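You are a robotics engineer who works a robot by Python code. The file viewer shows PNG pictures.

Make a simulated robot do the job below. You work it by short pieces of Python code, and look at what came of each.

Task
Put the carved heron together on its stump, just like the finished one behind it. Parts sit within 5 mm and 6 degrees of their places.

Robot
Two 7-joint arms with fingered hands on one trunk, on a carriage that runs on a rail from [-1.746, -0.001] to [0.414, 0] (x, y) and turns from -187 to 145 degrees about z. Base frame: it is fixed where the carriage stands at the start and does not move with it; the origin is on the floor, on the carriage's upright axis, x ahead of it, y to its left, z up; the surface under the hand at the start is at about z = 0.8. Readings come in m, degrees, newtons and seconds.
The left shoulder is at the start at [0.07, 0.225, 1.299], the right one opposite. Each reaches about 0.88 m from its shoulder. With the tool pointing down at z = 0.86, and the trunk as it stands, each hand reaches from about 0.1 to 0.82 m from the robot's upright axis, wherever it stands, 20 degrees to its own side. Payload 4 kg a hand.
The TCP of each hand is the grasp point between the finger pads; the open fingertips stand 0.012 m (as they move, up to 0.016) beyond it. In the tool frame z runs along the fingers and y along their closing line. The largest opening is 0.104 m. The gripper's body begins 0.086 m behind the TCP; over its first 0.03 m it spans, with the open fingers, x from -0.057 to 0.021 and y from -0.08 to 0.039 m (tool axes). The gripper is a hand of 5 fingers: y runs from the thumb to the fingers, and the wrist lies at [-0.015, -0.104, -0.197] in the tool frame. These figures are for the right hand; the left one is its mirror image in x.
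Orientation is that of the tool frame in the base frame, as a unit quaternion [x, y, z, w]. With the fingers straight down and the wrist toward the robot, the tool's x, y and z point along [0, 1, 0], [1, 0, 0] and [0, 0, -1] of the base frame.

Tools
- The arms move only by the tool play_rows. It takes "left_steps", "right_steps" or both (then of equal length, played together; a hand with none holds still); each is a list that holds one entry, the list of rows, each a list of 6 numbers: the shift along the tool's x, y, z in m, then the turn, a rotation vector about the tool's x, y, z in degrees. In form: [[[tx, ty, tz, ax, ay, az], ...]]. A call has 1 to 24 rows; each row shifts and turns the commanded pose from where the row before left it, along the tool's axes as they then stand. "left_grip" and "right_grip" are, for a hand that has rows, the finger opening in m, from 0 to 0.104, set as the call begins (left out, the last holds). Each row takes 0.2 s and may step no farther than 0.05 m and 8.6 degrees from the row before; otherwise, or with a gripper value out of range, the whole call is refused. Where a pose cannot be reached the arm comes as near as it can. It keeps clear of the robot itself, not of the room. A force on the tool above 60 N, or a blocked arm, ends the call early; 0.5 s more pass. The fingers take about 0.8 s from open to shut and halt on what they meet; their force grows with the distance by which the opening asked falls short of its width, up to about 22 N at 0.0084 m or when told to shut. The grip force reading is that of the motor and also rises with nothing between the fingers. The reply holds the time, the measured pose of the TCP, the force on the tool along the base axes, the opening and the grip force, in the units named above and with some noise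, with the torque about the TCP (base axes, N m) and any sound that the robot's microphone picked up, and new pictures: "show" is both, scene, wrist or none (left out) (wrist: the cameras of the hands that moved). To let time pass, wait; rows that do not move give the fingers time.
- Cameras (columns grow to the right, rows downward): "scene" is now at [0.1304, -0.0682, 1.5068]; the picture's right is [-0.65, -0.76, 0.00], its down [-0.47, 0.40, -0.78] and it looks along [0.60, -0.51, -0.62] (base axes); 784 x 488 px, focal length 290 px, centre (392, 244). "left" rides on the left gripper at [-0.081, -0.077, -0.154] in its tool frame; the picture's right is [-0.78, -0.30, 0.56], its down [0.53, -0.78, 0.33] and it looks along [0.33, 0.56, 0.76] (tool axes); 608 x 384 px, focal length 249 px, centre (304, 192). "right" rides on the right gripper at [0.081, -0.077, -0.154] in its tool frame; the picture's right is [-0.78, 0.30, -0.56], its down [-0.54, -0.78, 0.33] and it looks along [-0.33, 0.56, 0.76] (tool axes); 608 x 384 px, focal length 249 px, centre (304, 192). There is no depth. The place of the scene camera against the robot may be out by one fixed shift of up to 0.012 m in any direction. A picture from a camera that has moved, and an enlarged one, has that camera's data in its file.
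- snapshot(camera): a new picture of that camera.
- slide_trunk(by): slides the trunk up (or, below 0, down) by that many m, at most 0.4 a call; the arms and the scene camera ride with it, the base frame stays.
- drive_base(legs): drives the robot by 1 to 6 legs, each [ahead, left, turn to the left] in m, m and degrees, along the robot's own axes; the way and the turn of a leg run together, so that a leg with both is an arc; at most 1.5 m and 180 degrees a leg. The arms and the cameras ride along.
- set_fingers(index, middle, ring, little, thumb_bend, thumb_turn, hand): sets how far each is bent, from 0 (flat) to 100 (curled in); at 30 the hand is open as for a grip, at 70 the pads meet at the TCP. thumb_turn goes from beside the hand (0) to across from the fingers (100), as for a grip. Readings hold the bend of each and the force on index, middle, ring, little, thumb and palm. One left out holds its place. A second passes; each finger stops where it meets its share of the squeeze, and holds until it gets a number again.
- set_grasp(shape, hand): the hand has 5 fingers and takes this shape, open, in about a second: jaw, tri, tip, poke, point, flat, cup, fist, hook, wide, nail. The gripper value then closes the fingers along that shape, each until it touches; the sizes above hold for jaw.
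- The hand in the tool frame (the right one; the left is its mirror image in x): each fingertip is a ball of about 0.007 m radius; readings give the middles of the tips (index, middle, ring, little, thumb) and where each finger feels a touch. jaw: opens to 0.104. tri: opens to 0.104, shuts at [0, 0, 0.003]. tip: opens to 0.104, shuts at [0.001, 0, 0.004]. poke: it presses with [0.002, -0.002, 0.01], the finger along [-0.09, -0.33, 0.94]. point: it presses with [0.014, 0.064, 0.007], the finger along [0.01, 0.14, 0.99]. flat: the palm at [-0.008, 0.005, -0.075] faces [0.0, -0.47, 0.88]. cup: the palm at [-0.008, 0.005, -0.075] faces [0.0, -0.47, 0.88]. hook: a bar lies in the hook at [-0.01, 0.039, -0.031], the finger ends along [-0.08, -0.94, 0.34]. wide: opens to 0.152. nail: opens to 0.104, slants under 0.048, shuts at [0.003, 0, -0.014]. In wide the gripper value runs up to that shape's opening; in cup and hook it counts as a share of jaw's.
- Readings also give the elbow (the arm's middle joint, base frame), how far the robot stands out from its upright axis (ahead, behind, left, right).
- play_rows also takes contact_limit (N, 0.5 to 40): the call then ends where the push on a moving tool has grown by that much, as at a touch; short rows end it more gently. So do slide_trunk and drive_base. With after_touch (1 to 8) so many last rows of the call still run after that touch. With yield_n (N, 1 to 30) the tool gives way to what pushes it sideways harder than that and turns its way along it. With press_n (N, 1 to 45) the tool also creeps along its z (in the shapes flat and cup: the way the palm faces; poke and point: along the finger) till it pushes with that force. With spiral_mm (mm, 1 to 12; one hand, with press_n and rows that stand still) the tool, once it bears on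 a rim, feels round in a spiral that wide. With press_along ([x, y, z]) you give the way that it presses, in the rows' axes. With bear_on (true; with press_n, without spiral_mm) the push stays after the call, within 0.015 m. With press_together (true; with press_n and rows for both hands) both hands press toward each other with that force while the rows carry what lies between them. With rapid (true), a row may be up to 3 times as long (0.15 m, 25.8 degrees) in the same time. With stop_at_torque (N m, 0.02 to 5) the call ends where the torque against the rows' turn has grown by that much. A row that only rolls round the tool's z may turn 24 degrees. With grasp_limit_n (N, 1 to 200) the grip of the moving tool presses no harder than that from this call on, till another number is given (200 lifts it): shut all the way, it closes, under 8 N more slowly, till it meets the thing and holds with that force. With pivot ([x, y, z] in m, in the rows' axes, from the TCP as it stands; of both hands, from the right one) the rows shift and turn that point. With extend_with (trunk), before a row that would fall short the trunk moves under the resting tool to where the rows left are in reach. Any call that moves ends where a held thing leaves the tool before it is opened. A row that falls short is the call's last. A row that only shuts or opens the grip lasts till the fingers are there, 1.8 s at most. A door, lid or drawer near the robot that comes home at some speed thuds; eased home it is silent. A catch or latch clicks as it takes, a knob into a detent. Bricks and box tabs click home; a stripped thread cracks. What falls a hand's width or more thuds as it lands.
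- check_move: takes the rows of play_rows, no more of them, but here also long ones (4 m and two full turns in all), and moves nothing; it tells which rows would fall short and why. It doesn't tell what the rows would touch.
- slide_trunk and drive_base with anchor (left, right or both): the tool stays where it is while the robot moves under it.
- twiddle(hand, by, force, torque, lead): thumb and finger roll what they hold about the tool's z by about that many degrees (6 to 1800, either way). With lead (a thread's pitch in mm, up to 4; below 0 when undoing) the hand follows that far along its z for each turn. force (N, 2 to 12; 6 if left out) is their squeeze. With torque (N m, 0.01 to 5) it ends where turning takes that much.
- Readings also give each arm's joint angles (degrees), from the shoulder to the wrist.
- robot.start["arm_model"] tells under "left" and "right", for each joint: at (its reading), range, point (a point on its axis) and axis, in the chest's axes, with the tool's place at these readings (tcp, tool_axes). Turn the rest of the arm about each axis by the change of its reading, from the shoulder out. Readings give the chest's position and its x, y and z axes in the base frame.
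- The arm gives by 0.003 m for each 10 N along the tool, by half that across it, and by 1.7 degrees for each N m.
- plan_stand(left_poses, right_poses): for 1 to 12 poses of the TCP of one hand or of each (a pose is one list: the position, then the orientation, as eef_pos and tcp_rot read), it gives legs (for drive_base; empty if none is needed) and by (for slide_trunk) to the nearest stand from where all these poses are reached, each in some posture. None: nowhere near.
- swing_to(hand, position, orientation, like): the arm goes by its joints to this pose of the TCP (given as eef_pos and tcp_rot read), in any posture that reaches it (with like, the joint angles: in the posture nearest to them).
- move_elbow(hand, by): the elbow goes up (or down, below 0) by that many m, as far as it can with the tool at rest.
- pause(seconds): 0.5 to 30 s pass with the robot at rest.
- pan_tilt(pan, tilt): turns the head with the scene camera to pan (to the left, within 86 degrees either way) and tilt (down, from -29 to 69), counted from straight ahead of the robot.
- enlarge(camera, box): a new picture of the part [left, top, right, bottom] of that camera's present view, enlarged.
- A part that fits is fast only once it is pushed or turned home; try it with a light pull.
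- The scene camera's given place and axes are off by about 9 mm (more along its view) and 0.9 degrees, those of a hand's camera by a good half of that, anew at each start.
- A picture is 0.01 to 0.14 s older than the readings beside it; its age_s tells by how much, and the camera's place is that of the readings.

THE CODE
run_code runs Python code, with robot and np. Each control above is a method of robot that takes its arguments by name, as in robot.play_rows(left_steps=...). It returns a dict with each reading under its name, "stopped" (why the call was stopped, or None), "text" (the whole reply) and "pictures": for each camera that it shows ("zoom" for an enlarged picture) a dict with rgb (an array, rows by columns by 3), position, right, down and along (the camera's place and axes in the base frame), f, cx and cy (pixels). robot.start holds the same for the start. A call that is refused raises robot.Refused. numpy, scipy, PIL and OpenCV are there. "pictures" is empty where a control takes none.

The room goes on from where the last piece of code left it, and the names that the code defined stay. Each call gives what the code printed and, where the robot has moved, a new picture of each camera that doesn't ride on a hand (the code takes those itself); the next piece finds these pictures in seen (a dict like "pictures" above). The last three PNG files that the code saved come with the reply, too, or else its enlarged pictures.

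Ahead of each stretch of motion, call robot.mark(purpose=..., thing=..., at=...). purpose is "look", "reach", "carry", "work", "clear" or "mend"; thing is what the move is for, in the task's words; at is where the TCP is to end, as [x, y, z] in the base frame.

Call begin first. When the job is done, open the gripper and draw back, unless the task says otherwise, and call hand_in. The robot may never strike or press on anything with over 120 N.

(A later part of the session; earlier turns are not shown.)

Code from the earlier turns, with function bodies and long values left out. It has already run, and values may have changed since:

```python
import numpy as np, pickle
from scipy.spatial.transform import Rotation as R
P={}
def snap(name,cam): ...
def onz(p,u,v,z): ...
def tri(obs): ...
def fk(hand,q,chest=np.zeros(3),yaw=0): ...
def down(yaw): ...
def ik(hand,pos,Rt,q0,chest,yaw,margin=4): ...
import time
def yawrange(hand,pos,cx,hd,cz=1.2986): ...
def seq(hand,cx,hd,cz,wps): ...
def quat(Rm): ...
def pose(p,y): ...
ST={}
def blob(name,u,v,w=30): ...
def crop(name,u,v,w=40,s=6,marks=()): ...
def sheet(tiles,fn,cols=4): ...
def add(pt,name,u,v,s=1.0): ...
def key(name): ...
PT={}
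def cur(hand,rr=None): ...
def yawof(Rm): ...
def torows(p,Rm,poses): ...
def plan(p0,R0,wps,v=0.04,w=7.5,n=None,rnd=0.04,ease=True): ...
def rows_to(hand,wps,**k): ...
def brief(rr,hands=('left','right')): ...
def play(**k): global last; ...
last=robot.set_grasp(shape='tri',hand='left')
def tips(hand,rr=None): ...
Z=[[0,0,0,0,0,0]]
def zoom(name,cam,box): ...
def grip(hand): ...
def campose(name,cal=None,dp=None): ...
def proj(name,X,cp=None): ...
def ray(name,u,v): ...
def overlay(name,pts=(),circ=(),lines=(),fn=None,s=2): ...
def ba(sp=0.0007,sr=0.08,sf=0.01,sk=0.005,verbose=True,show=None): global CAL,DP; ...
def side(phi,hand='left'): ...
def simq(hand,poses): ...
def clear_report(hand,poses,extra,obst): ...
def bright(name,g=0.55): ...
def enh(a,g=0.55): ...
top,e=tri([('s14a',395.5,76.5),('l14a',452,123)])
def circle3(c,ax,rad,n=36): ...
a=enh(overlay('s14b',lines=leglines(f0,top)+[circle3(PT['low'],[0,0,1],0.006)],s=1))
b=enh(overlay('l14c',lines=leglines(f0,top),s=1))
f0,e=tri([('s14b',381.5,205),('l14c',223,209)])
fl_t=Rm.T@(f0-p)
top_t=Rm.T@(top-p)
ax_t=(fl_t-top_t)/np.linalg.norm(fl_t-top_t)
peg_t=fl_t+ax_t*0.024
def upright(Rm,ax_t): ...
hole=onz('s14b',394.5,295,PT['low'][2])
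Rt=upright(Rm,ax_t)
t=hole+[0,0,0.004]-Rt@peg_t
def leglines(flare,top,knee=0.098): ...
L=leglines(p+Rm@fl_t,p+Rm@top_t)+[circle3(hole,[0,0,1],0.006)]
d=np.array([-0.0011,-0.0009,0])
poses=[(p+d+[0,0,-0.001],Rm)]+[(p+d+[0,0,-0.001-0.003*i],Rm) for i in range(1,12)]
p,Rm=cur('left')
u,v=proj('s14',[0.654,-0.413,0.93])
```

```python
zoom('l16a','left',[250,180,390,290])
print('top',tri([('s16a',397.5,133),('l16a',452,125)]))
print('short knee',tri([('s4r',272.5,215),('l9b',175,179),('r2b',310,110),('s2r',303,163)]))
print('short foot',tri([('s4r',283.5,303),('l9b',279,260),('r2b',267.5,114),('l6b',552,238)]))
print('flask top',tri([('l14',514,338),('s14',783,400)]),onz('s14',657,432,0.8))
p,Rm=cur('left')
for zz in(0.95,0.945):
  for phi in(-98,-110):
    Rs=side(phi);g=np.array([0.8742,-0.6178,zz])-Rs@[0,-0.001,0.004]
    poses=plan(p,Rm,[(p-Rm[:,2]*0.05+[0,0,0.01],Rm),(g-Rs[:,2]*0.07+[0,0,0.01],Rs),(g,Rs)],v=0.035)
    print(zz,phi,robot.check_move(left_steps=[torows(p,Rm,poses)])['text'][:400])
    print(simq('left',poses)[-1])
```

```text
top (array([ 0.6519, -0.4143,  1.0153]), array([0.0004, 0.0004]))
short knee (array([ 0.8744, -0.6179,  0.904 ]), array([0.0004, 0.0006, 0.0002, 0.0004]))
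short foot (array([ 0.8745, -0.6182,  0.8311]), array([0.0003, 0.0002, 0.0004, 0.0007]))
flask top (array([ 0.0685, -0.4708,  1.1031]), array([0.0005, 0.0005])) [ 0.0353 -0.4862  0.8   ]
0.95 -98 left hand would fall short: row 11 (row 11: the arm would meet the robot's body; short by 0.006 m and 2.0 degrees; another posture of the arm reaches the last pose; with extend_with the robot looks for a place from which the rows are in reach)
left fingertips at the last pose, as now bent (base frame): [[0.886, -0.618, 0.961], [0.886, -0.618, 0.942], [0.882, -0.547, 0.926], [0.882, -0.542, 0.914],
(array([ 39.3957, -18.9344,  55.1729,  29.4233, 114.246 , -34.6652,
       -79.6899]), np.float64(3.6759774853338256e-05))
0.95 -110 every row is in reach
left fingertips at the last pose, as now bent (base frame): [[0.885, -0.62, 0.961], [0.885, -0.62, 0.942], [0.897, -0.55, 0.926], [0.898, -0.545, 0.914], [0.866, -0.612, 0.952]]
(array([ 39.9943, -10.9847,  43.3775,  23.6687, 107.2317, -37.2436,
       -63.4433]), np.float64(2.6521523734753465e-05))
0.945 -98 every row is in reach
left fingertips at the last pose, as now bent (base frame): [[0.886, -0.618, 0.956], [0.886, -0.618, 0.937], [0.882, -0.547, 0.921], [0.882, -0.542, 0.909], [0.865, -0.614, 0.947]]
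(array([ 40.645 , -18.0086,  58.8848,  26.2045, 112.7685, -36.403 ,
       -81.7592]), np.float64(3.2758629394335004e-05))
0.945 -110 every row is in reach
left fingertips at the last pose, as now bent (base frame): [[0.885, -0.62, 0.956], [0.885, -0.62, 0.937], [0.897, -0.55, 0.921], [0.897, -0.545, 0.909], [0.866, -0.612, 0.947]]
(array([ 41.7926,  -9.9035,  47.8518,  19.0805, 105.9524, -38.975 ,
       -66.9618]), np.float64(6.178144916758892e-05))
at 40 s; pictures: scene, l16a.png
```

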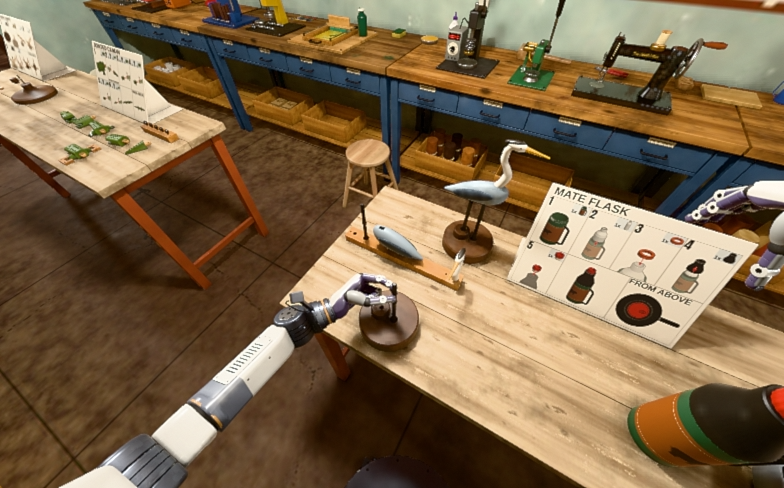

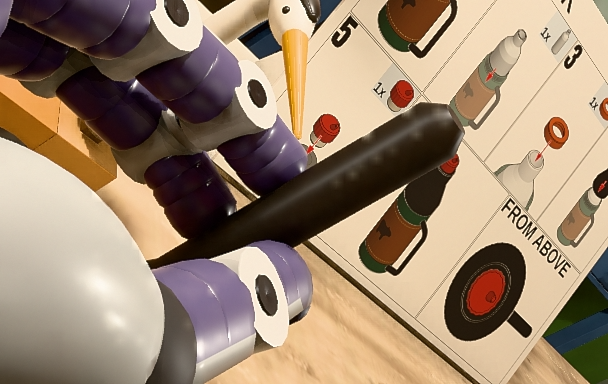

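```python
p,Rm=cur('left')
Rs=side(-108);g=np.array([0.8745,-0.6181,0.957])-Rs@[0,-0.001,0.0035]
back=p-Rm[:,2]*0.04+[0,0,0.004]
p1=[(p,Rm)]*2+[(p+(back-p)*k,Rm) for k in(0.15,0.5,1.0)]
p2=plan(back,Rm,[(back+[0.05,0,0.005],side(-152)),(g-Rs[:,2]*0.09+[0,0,0.008],Rs),(g-Rs[:,2]*0.035,Rs)],v=0.035)
rows=torows(p,Rm,p1+p2[1:])
c=robot.check_move(left_steps=[rows+[[0,0,0.035,0,0,0]]])['text'];print(len(rows),c[:200])
if c.startswith('every'):
    robot.mark(purpose='reach',thing='short leg of the heron',at=g.round(3).tolist())
    play(left=rows,left_grip=0.04);brief(last,['left']);grip('left')
    ST['17']=last;snap('l17','left');snap('s17','scene')
    zoom('l17a','left',[220,170,400,320])
    u,v=proj('s17',[0.654,-0.413,0.93]);zoom('s17a','scene',[u-55,v-42,u+55,v+42])
    u,v=proj('s17',g);zoom('s17b','scene',[u-45,v-30,u+45,v+35])
    T=tips('left')
    a=overlay('l17a',pts=[PT['stop']],circ=[(T[i],0.007) for i in(0,1,4)],lines=[[PT['stop'],[0.8745,-0.6182,0.83]]],s=1)
    b=overlay('s17b',pts=[PT['stop']],circ=[(T[i],0.007) for i in(0,1,4)],lines=[[PT['stop'],[0.8745,-0.6182,0.83]]],s=1)
    sheet([b,a,P['s17a']['rgb'],P['l17']['rgb']],'sh.png',2)
```

```text
15 every row is in reach
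left fingertips at the last pose, as now bent (base frame): [[0.886, -0.62, 0.968], [0.886, -0.62, 0.949], [0.895, -0.55, 0.933], [0.895, -0.545, 0.921], [0.866, -0.613, 0.959]]
t 44.2 stopped None
left [ 0.8901 -0.5788  0.9586] yaw -17.8 z-axis [-0.3062 -0.9519  0.0105] F [0.2, -0.5, -0.4] T [0.01, 0.01, 0.01] gap 0.0396 0.1 
   ff [0.0, 0.0, 0.0, 0.1, 0.0, 0.0] q [26.7, -3.7, 6.5, 42.7, 143.6, -24.2, -62.0] elbow [0.7019, -0.1106, 1.076]
 tips [[-0.0089, 0.0272, 0.0036], [0.0093, 0.0272, 0.0046], [0.0253, -0.007, -0.0561], [0.0361, -0.0083, -0.0619], [0.0004, -0.0292, 0.0026]] 
 touch None 
 bend [55.0, 54.0, 95.0, 96.0, 56.0, 100.0]
at 44 s; pictures: scene, s17a.png, s17b.png, sh.png
```

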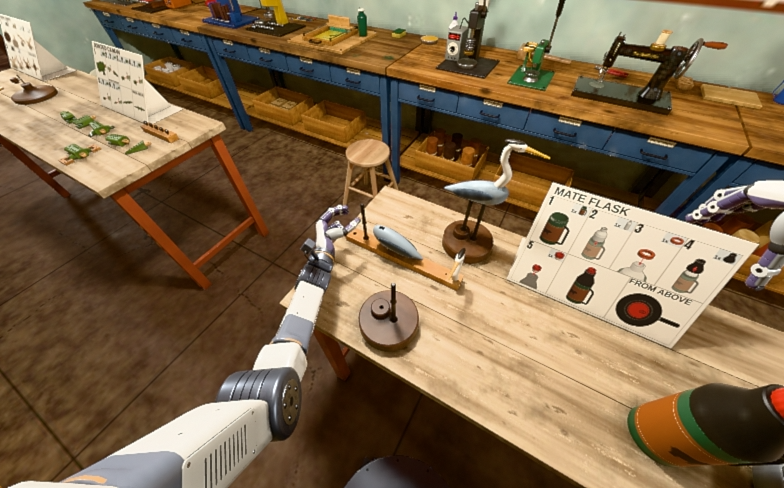

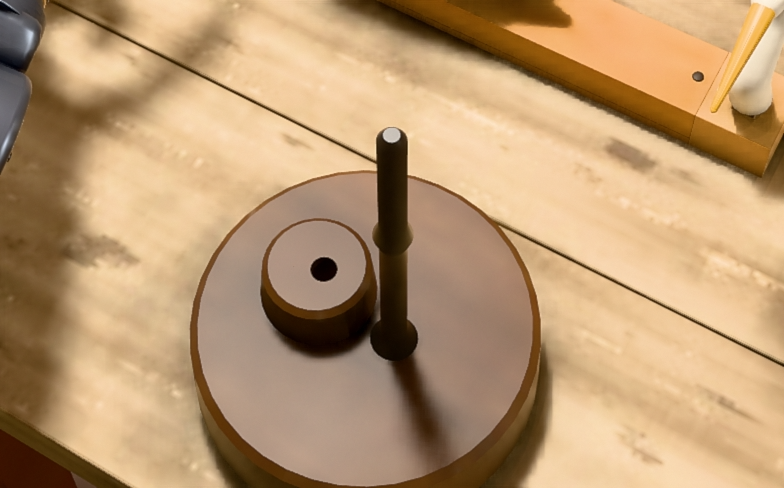

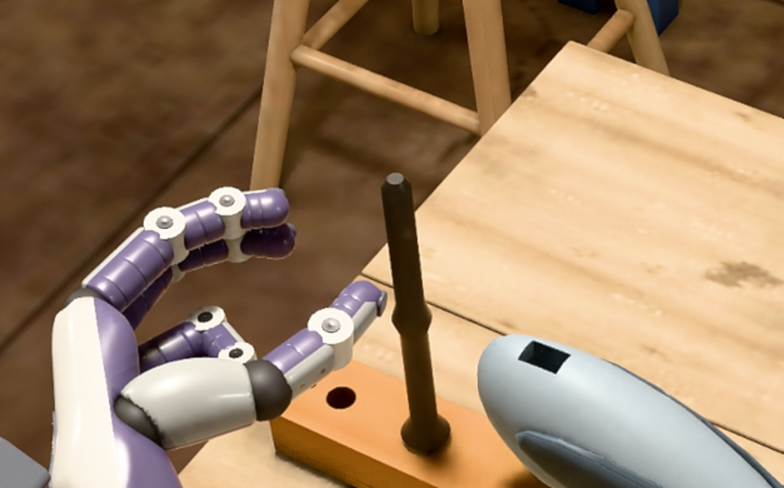

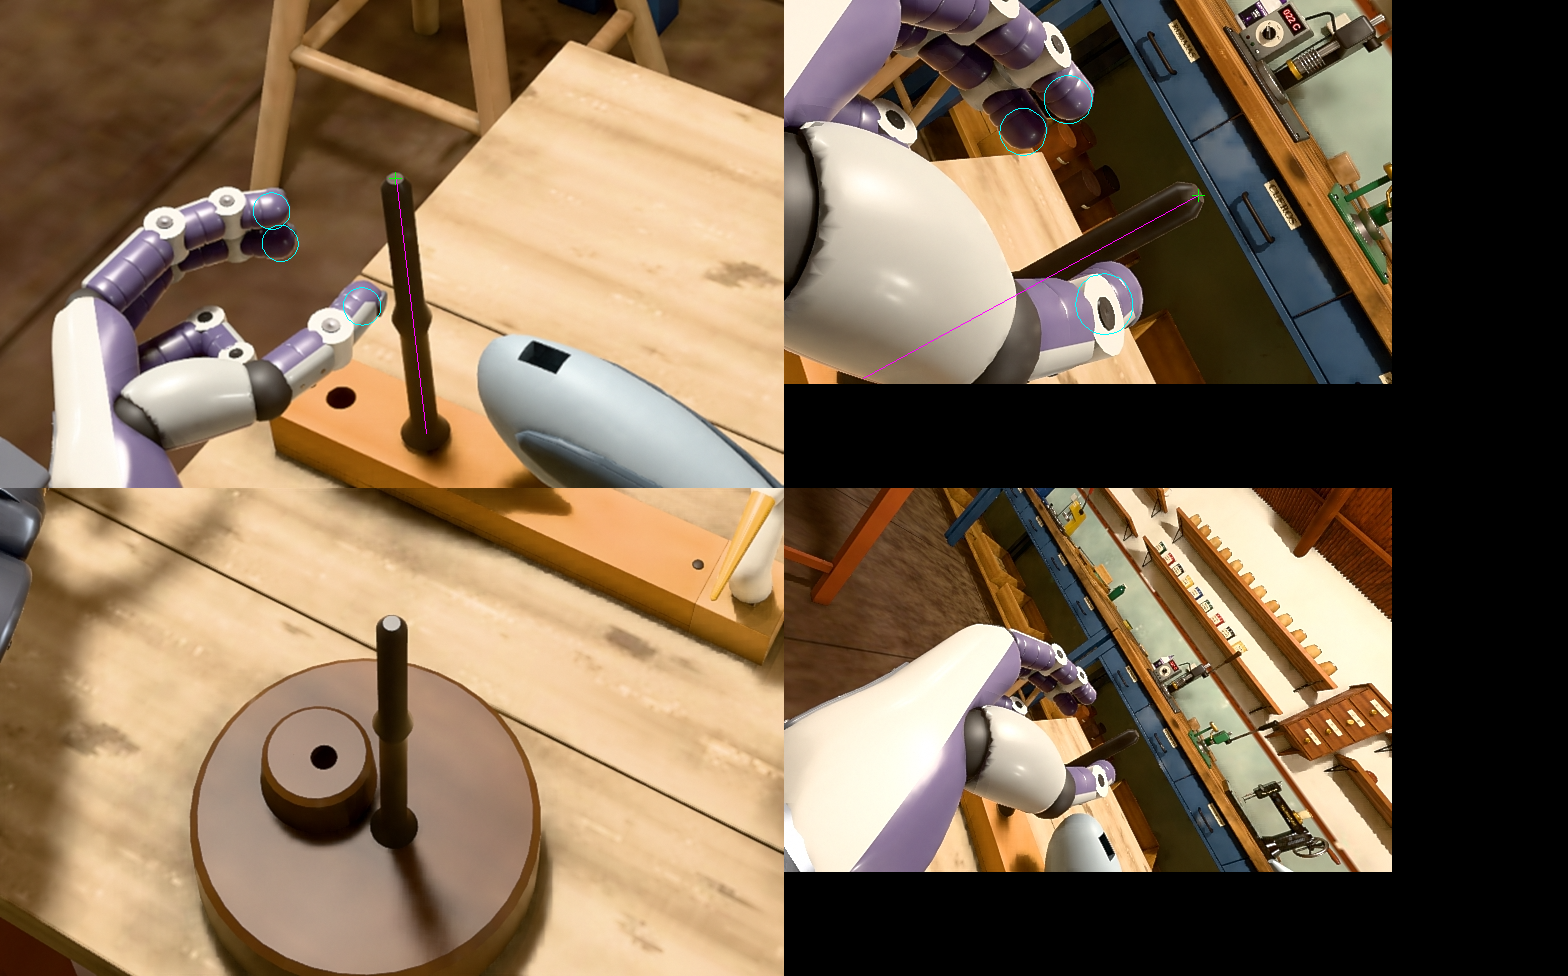

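```python
play(left=rows_to('left',[(g,Rs)],n=4),left_grip=0.03);brief(last,['left'])
p,Rm=cur('left');e=Rm.T@(np.array([0.8745,-0.6181,p[2]])-p);print('rod in tool',e)
ST['18']=last;zoom('l18a','left',[250,180,390,290])
T=tips('left');overlay('l18a',pts=[PT['stop']],circ=[(T[i],0.007) for i in(0,1,4)],lines=[[PT['stop'],[0.8745,-0.6182,0.83]]],s=1,fn='o1.png')
u,v=proj('s17',g);zoom('s18b','scene',[u-35,v-22,u+35,v+22])
overlay('s18b',pts=[PT['stop']],circ=[(T[i],0.007) for i in(0,1,4)],lines=[[PT['stop'],[0.8745,-0.6182,0.83]]],s=1,fn='o2.png')
```

```text
t 45.7 stopped None
left [ 0.8753 -0.6166  0.958 ] yaw -18.3 z-axis [-0.314  -0.9494  0.0006] F [-0.5, -0.8, 0.0] T [-0.02, 0.04, -0.02] gap 0.0309 0.0 
   ff [0.0, 0.1, 0.0, 0.1, 0.0, 0.0] q [34.4, -4.7, 3.5, 29.6, 156.1, -27.0, -74.4] elbow [0.7149, -0.1442, 1.0975]
rod in tool [ 0.     -0.0003  0.0017]
at 46 s; pictures: scene, o1.png, s18b.png, o2.png
```

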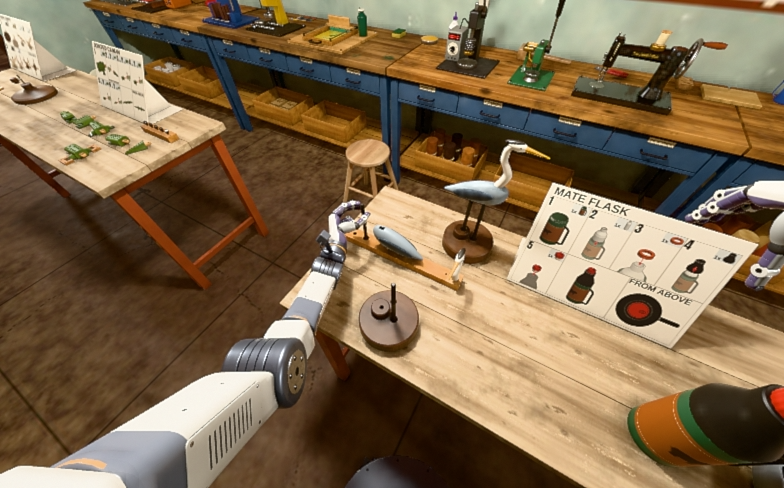

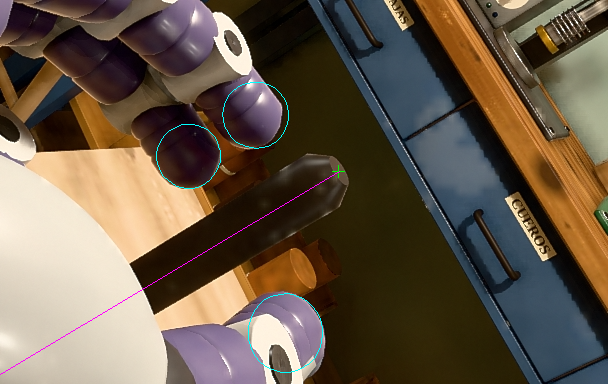

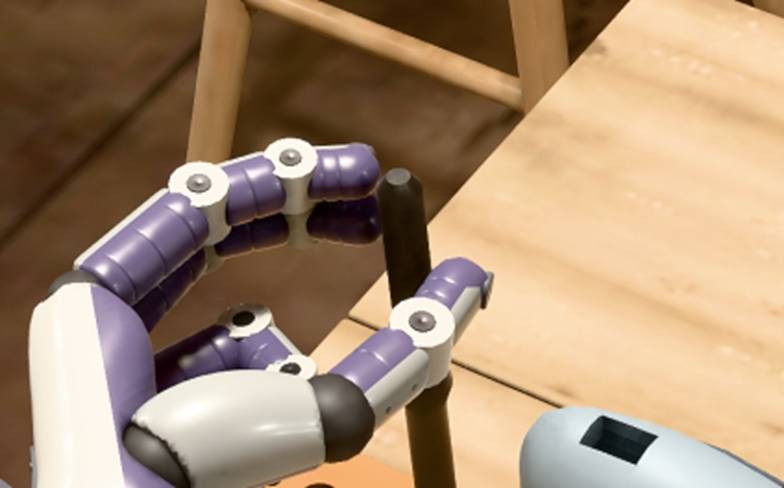

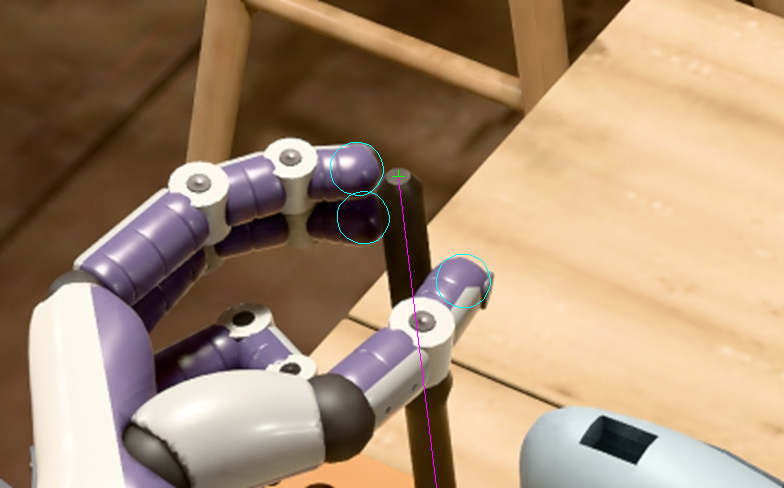

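```python
play(left=[[0.001,0.0003,-0.0013,0,0,0]]+Z*5,left_grip=0.0,grasp_limit_n=12);brief(last,['left']);grip('left')
ST['19']=last;zoom('l19a','left',[250,180,390,290])
u,v=proj('s17',g);zoom('s19b','scene',[u-35,v-22,u+35,v+22])
```

```text
t 47.3 stopped None
left [ 0.8761 -0.6156  0.9547] yaw -18.3 z-axis [-0.314  -0.9494  0.0006] F [0.4, 0.1, 0.1] T [0.02, -0.02, 0.03] gap 0.007 12.0 
   ff [2.0, 2.9, 0.0, 0.0, 4.7, 0.1] q [34.4, -3.6, -0.2, 29.4, 161.5, -26.8, -76.3] elbow [0.7186, -0.1424, 1.1018]
 tips [[-0.0096, 0.0066, 0.0042], [0.009, 0.007, 0.0033], [0.0252, -0.0062, -0.0568], [0.036, -0.008, -0.0627], [0.0001, -0.0151, 0.0026]] 
 touch [[-0.0092, 0.0015, 0.006], [0.0094, 0.0018, 0.0058], None, None, [-0.0001, -0.0088, 0.006]] 
 bend [69.0, 70.0, 96.0, 97.0, 64.0, 100.0]
at 47 s; pictures: scene, l19a.png, s19b.png
```

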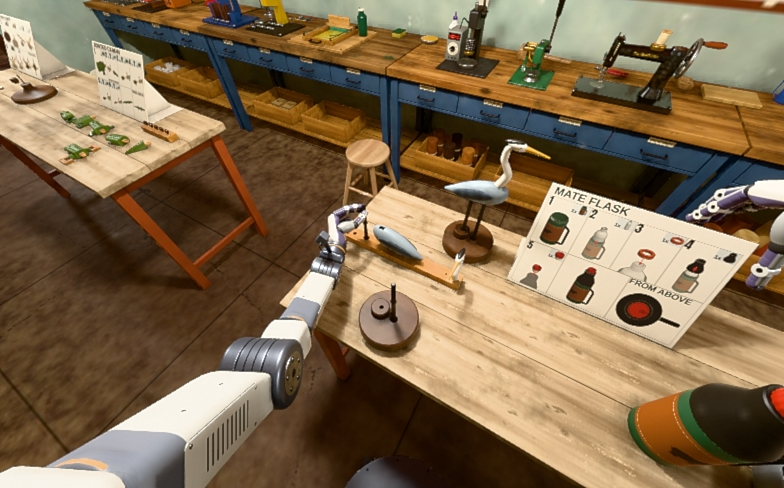

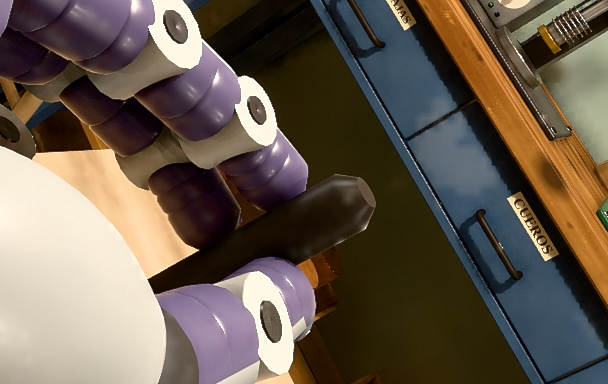

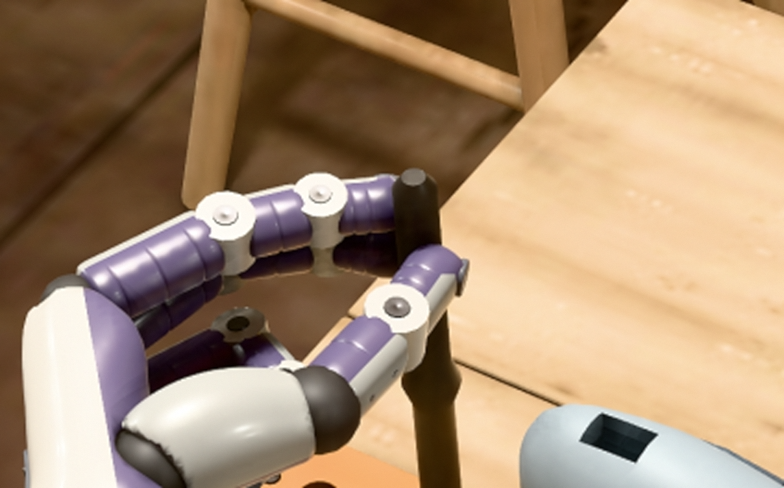

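```python
top,e=tri([('l19a',366,191),('s19b',414,177)]);p,Rm=cur('left');print(top,e,'tool',Rm.T@(top-p),'moved',Rm.T@(top-PT['stop']))
top0,e=tri([('l18a',339,172),('s18b',398,176.5)]);p0,R0=cur('left',ST['18']);print(top0,e,'tool',R0.T@(top0-p0))
print(P['l18a']['position'],P['l19a']['position'],p0,p)
```

```text
[ 0.8705 -0.6199  0.9795] [0.0001 0.0001] tool [-0.0248 -0.004   0.0058] moved [ 0.0006 -0.0032  0.0028]
[ 0.8744 -0.6181  0.9801] [0.0001 0.0001] tool [-0.0221 -0.0005  0.0018]
[ 0.8502 -0.4448  1.0392] [ 0.8514 -0.444   1.0369] [ 0.8753 -0.6166  0.958 ] [ 0.8761 -0.6156  0.9547]
at 47 s; pictures: none, as the robot has not moved
```

```python
robot.mark(purpose='mend',thing='short leg of the heron (grip too shallow)',at=[0.875,-0.617,0.955])
p,Rm=cur('left');e=Rm.T@(np.array([0.8744,-0.6181,p[2]])-p);print(e)
d=e-np.array([0,-0.0012,0.0012]);d[0]=0
play(left=Z*2+[list(d)+[0,0,0]],left_grip=0.019);brief(last,['left']);grip('left')
p,Rm=cur('left');print('rod in tool',Rm.T@(np.array([0.8744,-0.6181,p[2]])-p))
u,v=proj('s17',g);zoom('s20b','scene',[u-35,v-22,u+35,v+22]);zoom('l20a','left',[250,180,390,290]);ST['20']=last
T=tips('left')
a=overlay('l20a',pts=[PT['stop']],circ=[(T[i],0.007) for i in(0,1,4)],s=1)
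b=overlay('s20b',pts=[PT['stop']],circ=[(T[i],0.007) for i in(0,1,4)],s=1);sheet([b,a],'sh.png',2)
```

```text
[ 0.     -0.0008  0.0029]
t 49.0 stopped None
left [ 0.8755 -0.6172  0.9557] yaw -18.3 z-axis [-0.314  -0.9494  0.0006] F [0.9, 0.1, -0.6] T [-0.01, -0.04, 0.04] gap 0.0185 0.0 
   ff [0.1, 0.1, 0.0, 0.1, 0.2, 0.1] q [34.9, -3.7, 0.1, 28.4, 161.5, -27.3, -76.6] elbow [0.7189, -0.1442, 1.1035]
 tips [[-0.0084, 0.0172, 0.0044], [0.0083, 0.0164, 0.0037], [0.0247, -0.0073, -0.0567], [0.0374, -0.0078, -0.0619], [-0.0004, -0.0184, 0.0039]] 
 touch None 
 bend [62.0, 63.0, 95.0, 97.0, 63.0, 100.0]
rod in tool [ 0.     -0.0008  0.0012]
at 50 s; pictures: scene, s20b.png, l20a.png, sh.png
```

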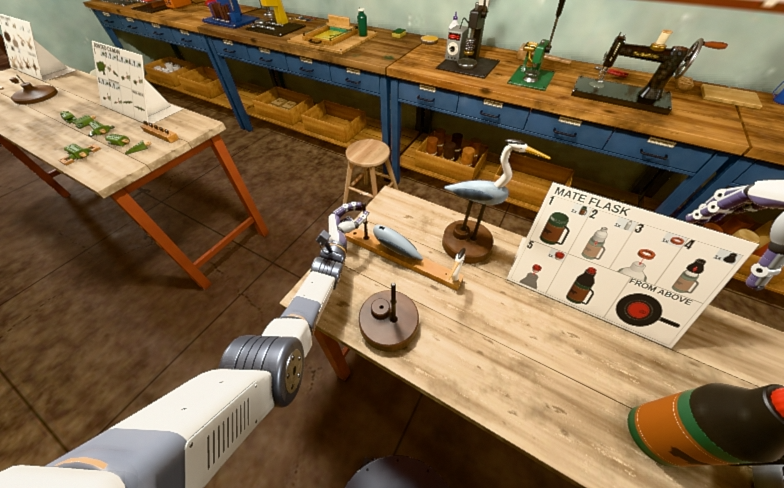

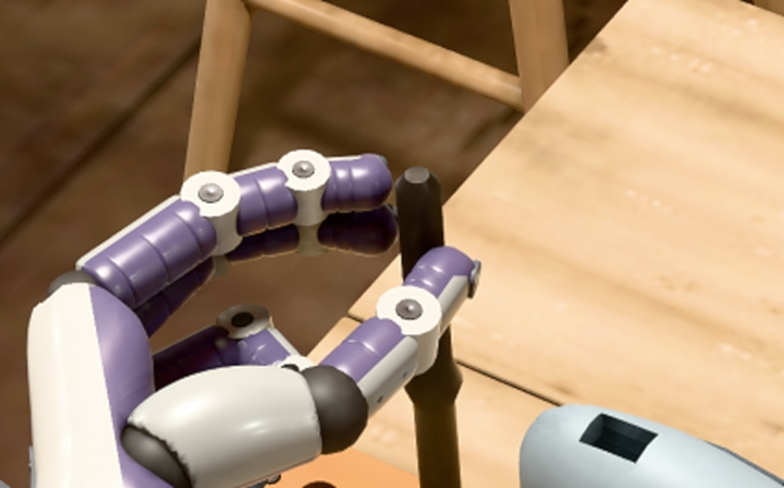

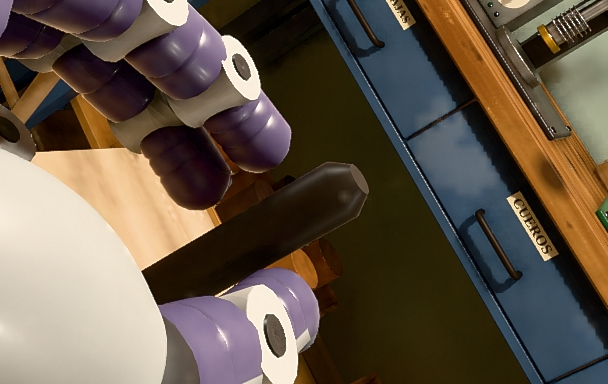

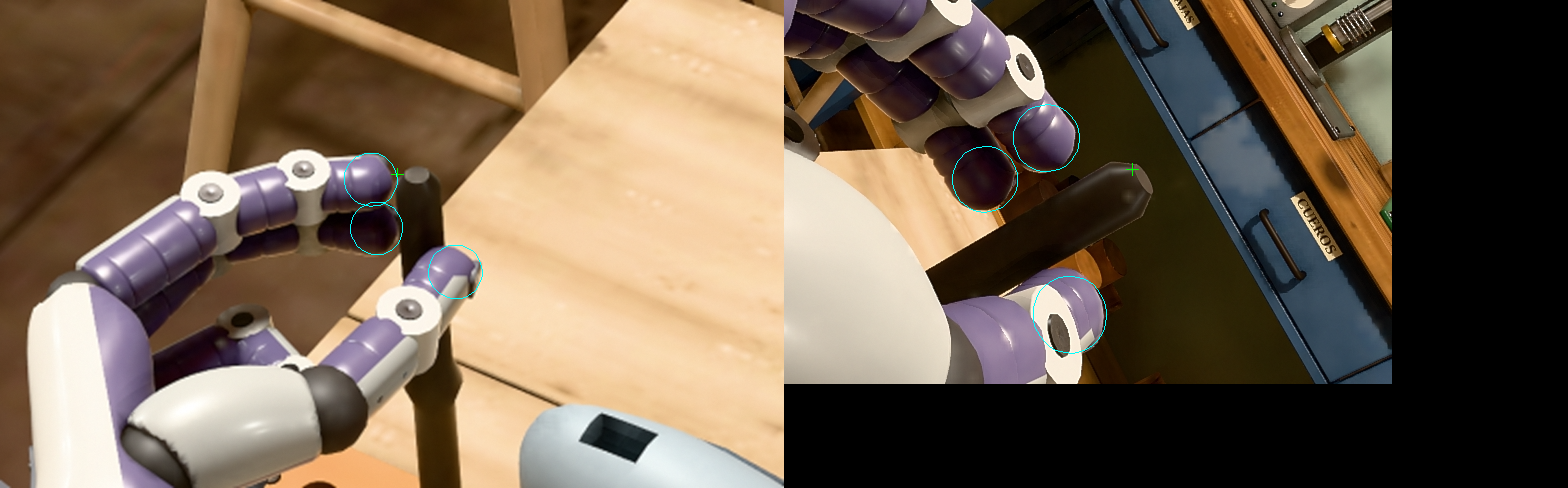

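```python
top,e=tri([('l20a',360,179),('s20b',416.5,175)]);p,Rm=cur('left');print(top,e,'tool',Rm.T@(top-p))
foot=np.array([0.8745,-0.6182,0.828]);c=foot+(top-foot)*(p[2]-foot[2])/(top[2]-foot[2]);e=Rm.T@(c-p);print(e)
d=e-np.array([0,-0.0018,0.0018]);d[0]=0;print(d)
play(left=[list(d)+[0,0,0]]);p,Rm=cur('left');print('rod in tool',Rm.T@(c-p))
play(left=Z,left_grip=0.0,grasp_limit_n=6);brief(last,['left']);grip('left')
u,v=proj('s17',g);zoom('s21b','scene',[u-35,v-22,u+35,v+22]);zoom('l21a','left',[250,180,390,290]);ST['21']=last
```

```text
[ 0.8714 -0.6214  0.9796] [0.001 0.001] tool [-0.0239 -0.0026  0.0053]
[ 0.     -0.0022  0.0046]
[ 0.     -0.0004  0.0028]
rod in tool [ 0.0004 -0.0017  0.0022]
t 51.8 stopped None
left [ 0.8743 -0.6191  0.9561] yaw -18.3 z-axis [-0.314  -0.9494  0.0006] F [0.4, -0.1, 0.2] T [-0.03, 0.01, 0.01] gap 0.0001 6.0 
   ff [1.6, 0.0, 0.0, 0.0, 1.8, 0.0] q [35.8, -4.1, 0.5, 26.9, 161.5, -27.8, -77.2] elbow [0.7195, -0.1481, 1.1072]
 tips [[-0.0079, 0.0042, 0.0034], [0.009, 0.0043, 0.0024], [0.0247, -0.0073, -0.0567], [0.0374, -0.0078, -0.0619], [0.0003, -0.0084, 0.0029]] 
 touch [[-0.0092, 0.0042, -0.0078], None, None, None, [-0.0002, -0.0058, -0.0083]] 
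 bend [70.0, 71.0, 95.0, 97.0, 69.0, 100.0]
at 52 s; pictures: scene, s21b.png, l21a.png
```

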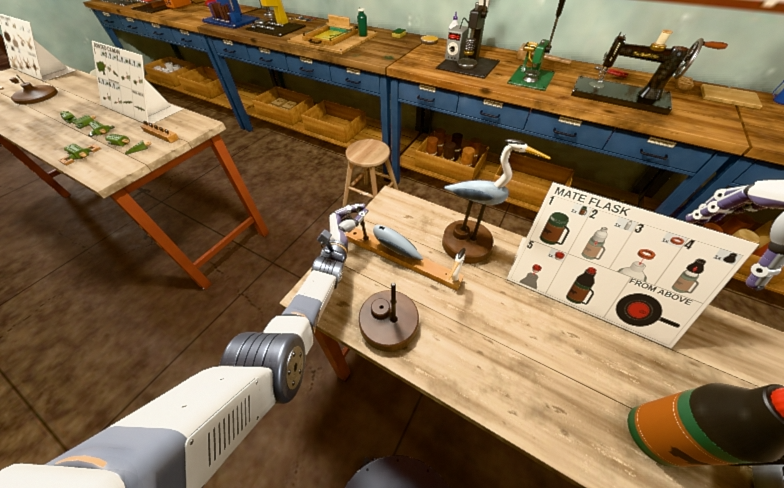

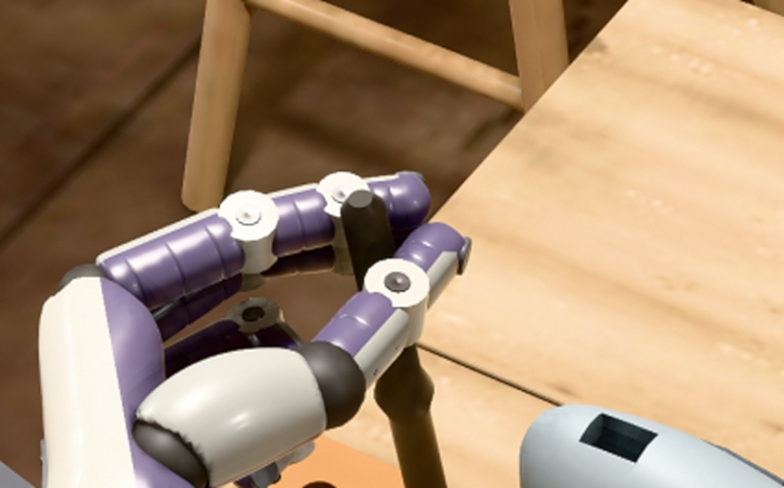

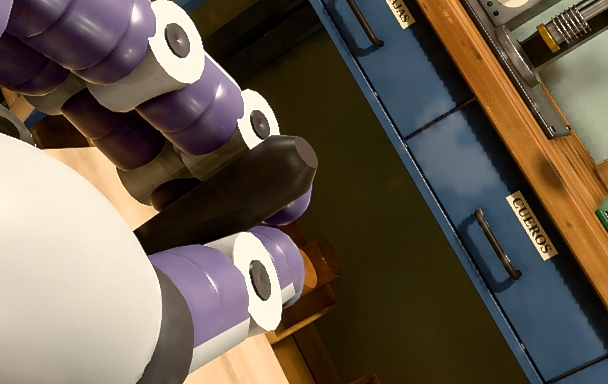

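```python
p,Rm=cur('left');e=Rm.T@(np.array([0.8744,-0.6181,p[2]])-p);print(e)
d=e-np.array([0,-0.0013,0.0035]);d[0]=0
play(left=[list(d*0.5)+[0,0,0]]*2+Z*2,left_grip=0.017);brief(last,['left']);grip('left')
p,Rm=cur('left');print('rod in tool',Rm.T@(np.array([0.8744,-0.6181,p[2]])-p))
time.sleep(2.5)
u,v=proj('s17',g);zoom('s22b','scene',[u-35,v-22,u+35,v+22]);zoom('l22a','left',[250,180,390,290]);ST['22']=last
T=tips('left')
a=overlay('l22a',pts=[PT['stop']],circ=[(T[i],0.007) for i in(0,1,4)],s=1)
b=overlay('s22b',pts=[PT['stop']],circ=[(T[i],0.007) for i in(0,1,4)],s=1);sheet([b,a],'sh.png',2)
```

```text
[ 0.     -0.0002 -0.001 ]
t 53.0 stopped None
left [ 0.8762 -0.6153  0.9544] yaw -18.4 z-axis [-0.3148 -0.9491 -0.0028] F [0.3, 0.4, 0.0] T [-0.01, 0.02, 0.0] gap 0.0182 0.1 
   ff [0.1, 0.0, 0.0, 0.0, 0.0, 0.0] q [34.5, -3.6, 0.0, 29.3, 161.2, -26.8, -76.1] elbow [0.7208, -0.1417, 1.0975]
 tips [[-0.0081, 0.0165, 0.0039], [0.0076, 0.0156, 0.0034], [0.0253, -0.0067, -0.0545], [0.0355, -0.0077, -0.0619], [0.0, -0.0167, 0.0032]] 
 touch None 
 bend [63.0, 64.0, 95.0, 96.0, 63.0, 100.0]
rod in tool [-0.     -0.0008  0.0032]
at 53 s; pictures: scene, s22b.png, l22a.png, sh.png
```

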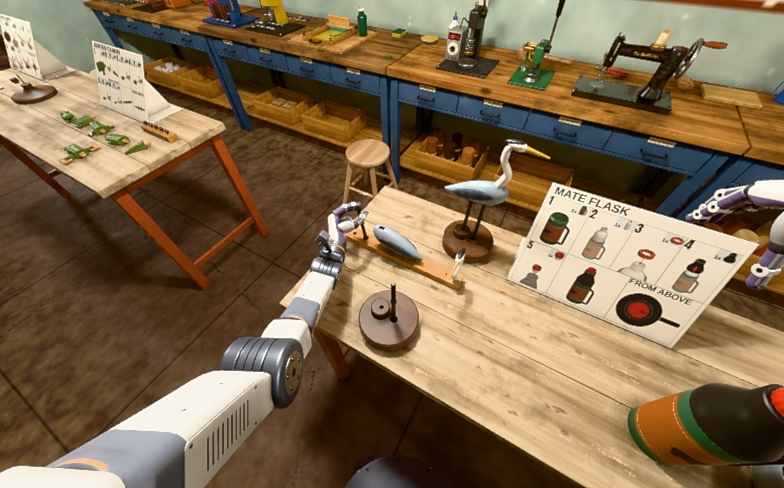

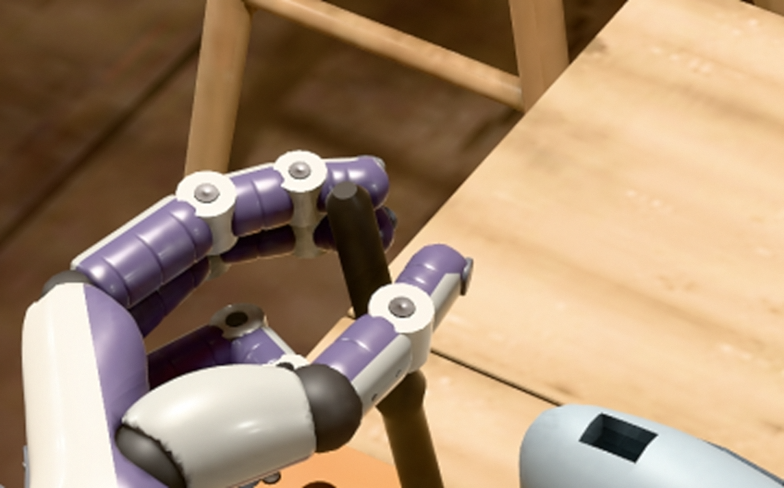

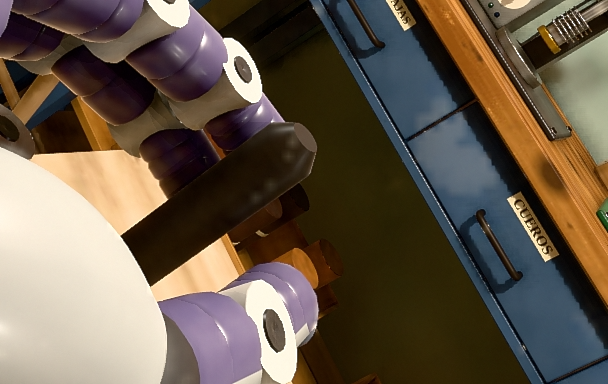

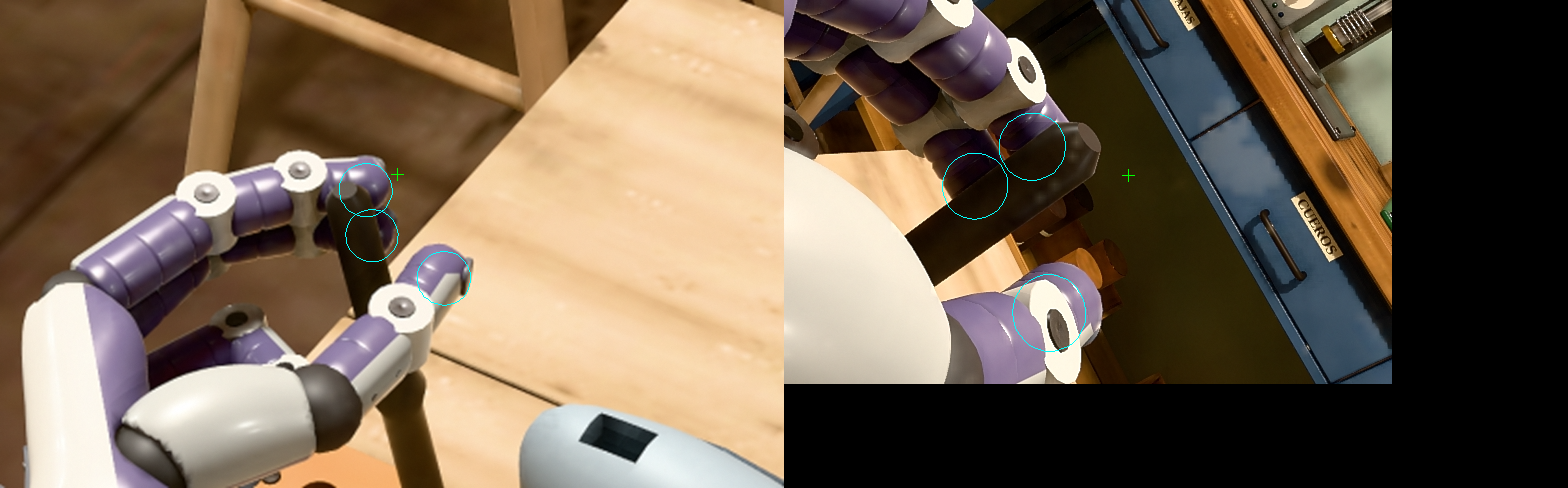

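```python
a1=P['l22a']['rgb'].astype(float)
zoom('l22a','left',[250,180,390,290]);print(np.abs(a1-P['l22a']['rgb']).mean())
u,v=proj('s17',g);zoom('s22b','scene',[u-35,v-22,u+35,v+22]);zoom('s22c','scene',[u-45,v-22,u+45,v+35])
zoom('l22c','left',[170,280,270,345])
top,e=tri([('l22a',305,137),('s22b',343,189)]);p,Rm=cur('left');print(top,e,'tool',Rm.T@(top-p))
foot=np.array([0.8745,-0.6182,0.828]);ax=(top-foot)/np.linalg.norm(top-foot);print(ax,np.degrees(np.arccos(ax[2])),np.linalg.norm(top-foot))
L=leglines(foot,top,0.076)
sheet([enh(overlay('s22c',lines=L,s=1)),enh(overlay('l22c',lines=L,s=1)),overlay('s22b',lines=L,s=1),overlay('l22a',lines=L,s=1)],'sh.png',2)
```

```text
3.766350283260234
[ 0.8826 -0.6056  0.9813] [0.0002 0.0002] tool [-0.0269  0.003  -0.0113]
[0.0529 0.0818 0.9952] 5.588234072576831 0.15403733807644987
at 53 s; pictures: s22c.png, l22c.png, sh.png
```

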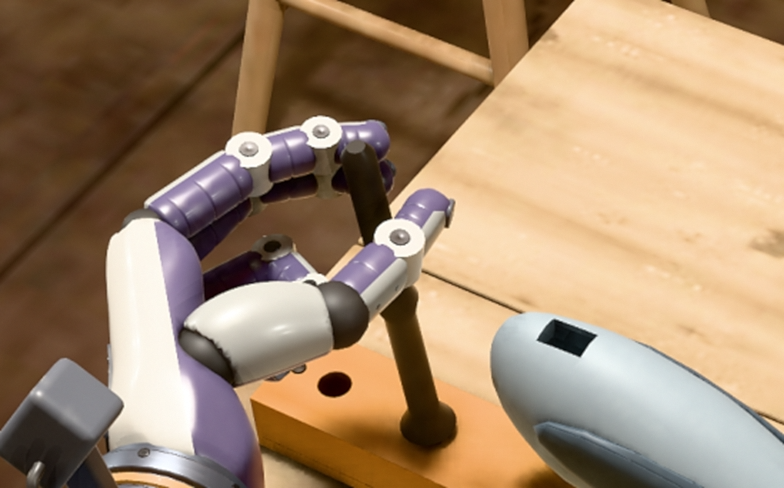

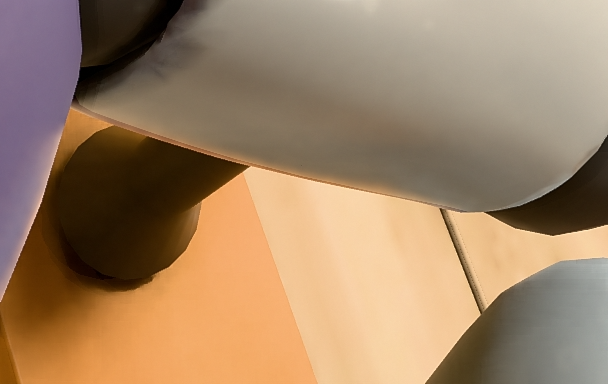

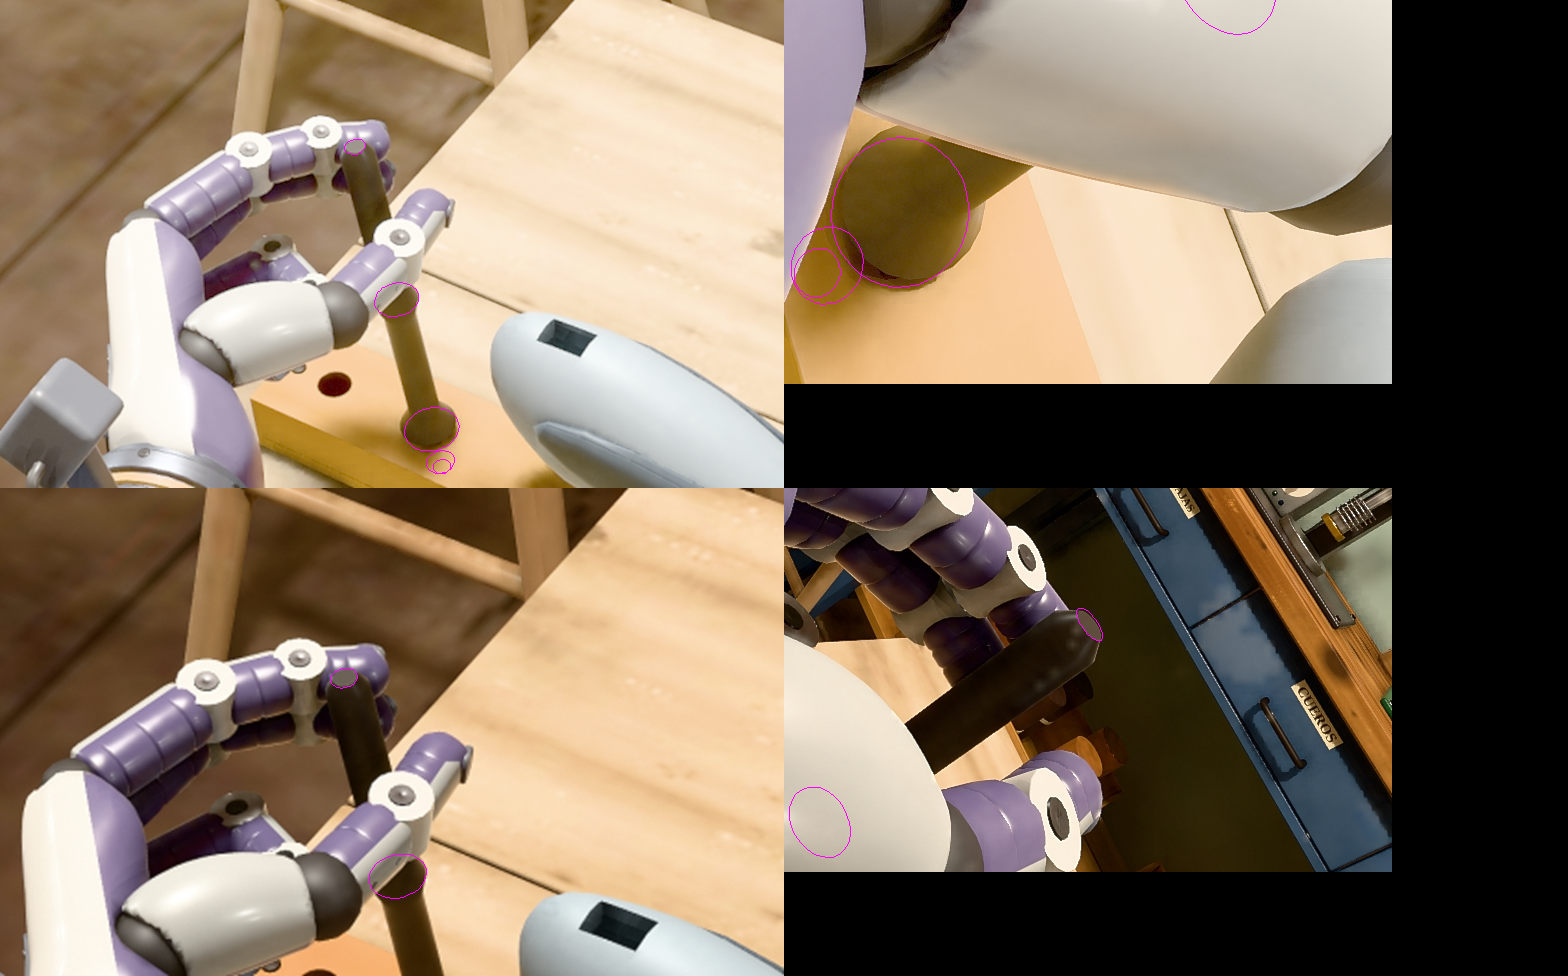

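```python
foot,e=tri([('s22c',428,423),('l22c',128,203)]);print(foot,e)
ax=(top-foot)/np.linalg.norm(top-foot);print(ax,np.linalg.norm(top-foot))
p,Rm=cur('left')
def align(Rm,a,b):
    c=np.cross(a,b);return R.from_rotvec(c/np.linalg.norm(c)*np.arctan2(np.linalg.norm(c),a@b)).as_matrix()@Rm
Rt=align(Rm,Rm[:,0],-ax);c=top-ax*0.025;t=c-Rt@[0,-0.0012,0.0034]
rows=rows_to('left',[(t,Rt)],n=3);ck=robot.check_move(left_steps=[rows])['text'];print(ck[:300])
if ck.startswith('every'):
    play(left=rows);brief(last,['left']);grip('left')
    p,Rm=cur('left');print('rod in tool',Rm.T@(c-p),Rm.T@ax)
    zoom('s23b','scene',[u-35,v-22,u+35,v+22]);zoom('l23a','left',[250,180,390,290]);ST['23']=last
    T=tips('left')
    a=overlay('l23a',pts=[top],circ=[(T[i],0.007) for i in(0,1,4)],s=1)
    b=overlay('s23b',pts=[top],circ=[(T[i],0.007) for i in(0,1,4)],s=1);sheet([b,a],'sh.png',2)
```

```text
[ 0.8744 -0.6163  0.833 ] [0.0002 0.0002]
[0.0555 0.0721 0.9959] 0.14891908205802826
every row is in reach
left fingertips at the last pose, as now bent (base frame): [[0.899, -0.613, 0.965], [0.898, -0.615, 0.949], [0.893, -0.553, 0.928], [0.894, -0.547, 0.916], [0.867, -0.603, 0.957]]
t 54.0 stopped None
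left [ 0.8842 -0.6057  0.9568] yaw -18.4 z-axis [-0.3132 -0.9465  0.0782] F [0.1, 1.0, -1.0] T [-0.03, -0.02, 0.01] gap 0.0183 0.2 
   ff [0.0, 0.0, 0.0, 0.1, 0.0, 0.0] q [35.4, -2.9, 0.9, 25.2, 162.2, -32.9, -73.4] elbow [0.7255, -0.1447, 1.1038]
 tips [[-0.0081, 0.0165, 0.0039], [0.0076, 0.0156, 0.0034], [0.0253, -0.0067, -0.0545], [0.0355, -0.0077, -0.0619], [0.0, -0.0167, 0.0032]] 
 touch None 
 bend [63.0, 64.0, 95.0, 96.0, 63.0, 100.0]
rod in tool [ 0.0006 -0.0022  0.0025] [-1.      0.0031 -0.0077]
at 54 s; pictures: scene, s23b.png, l23a.png, sh.png
```

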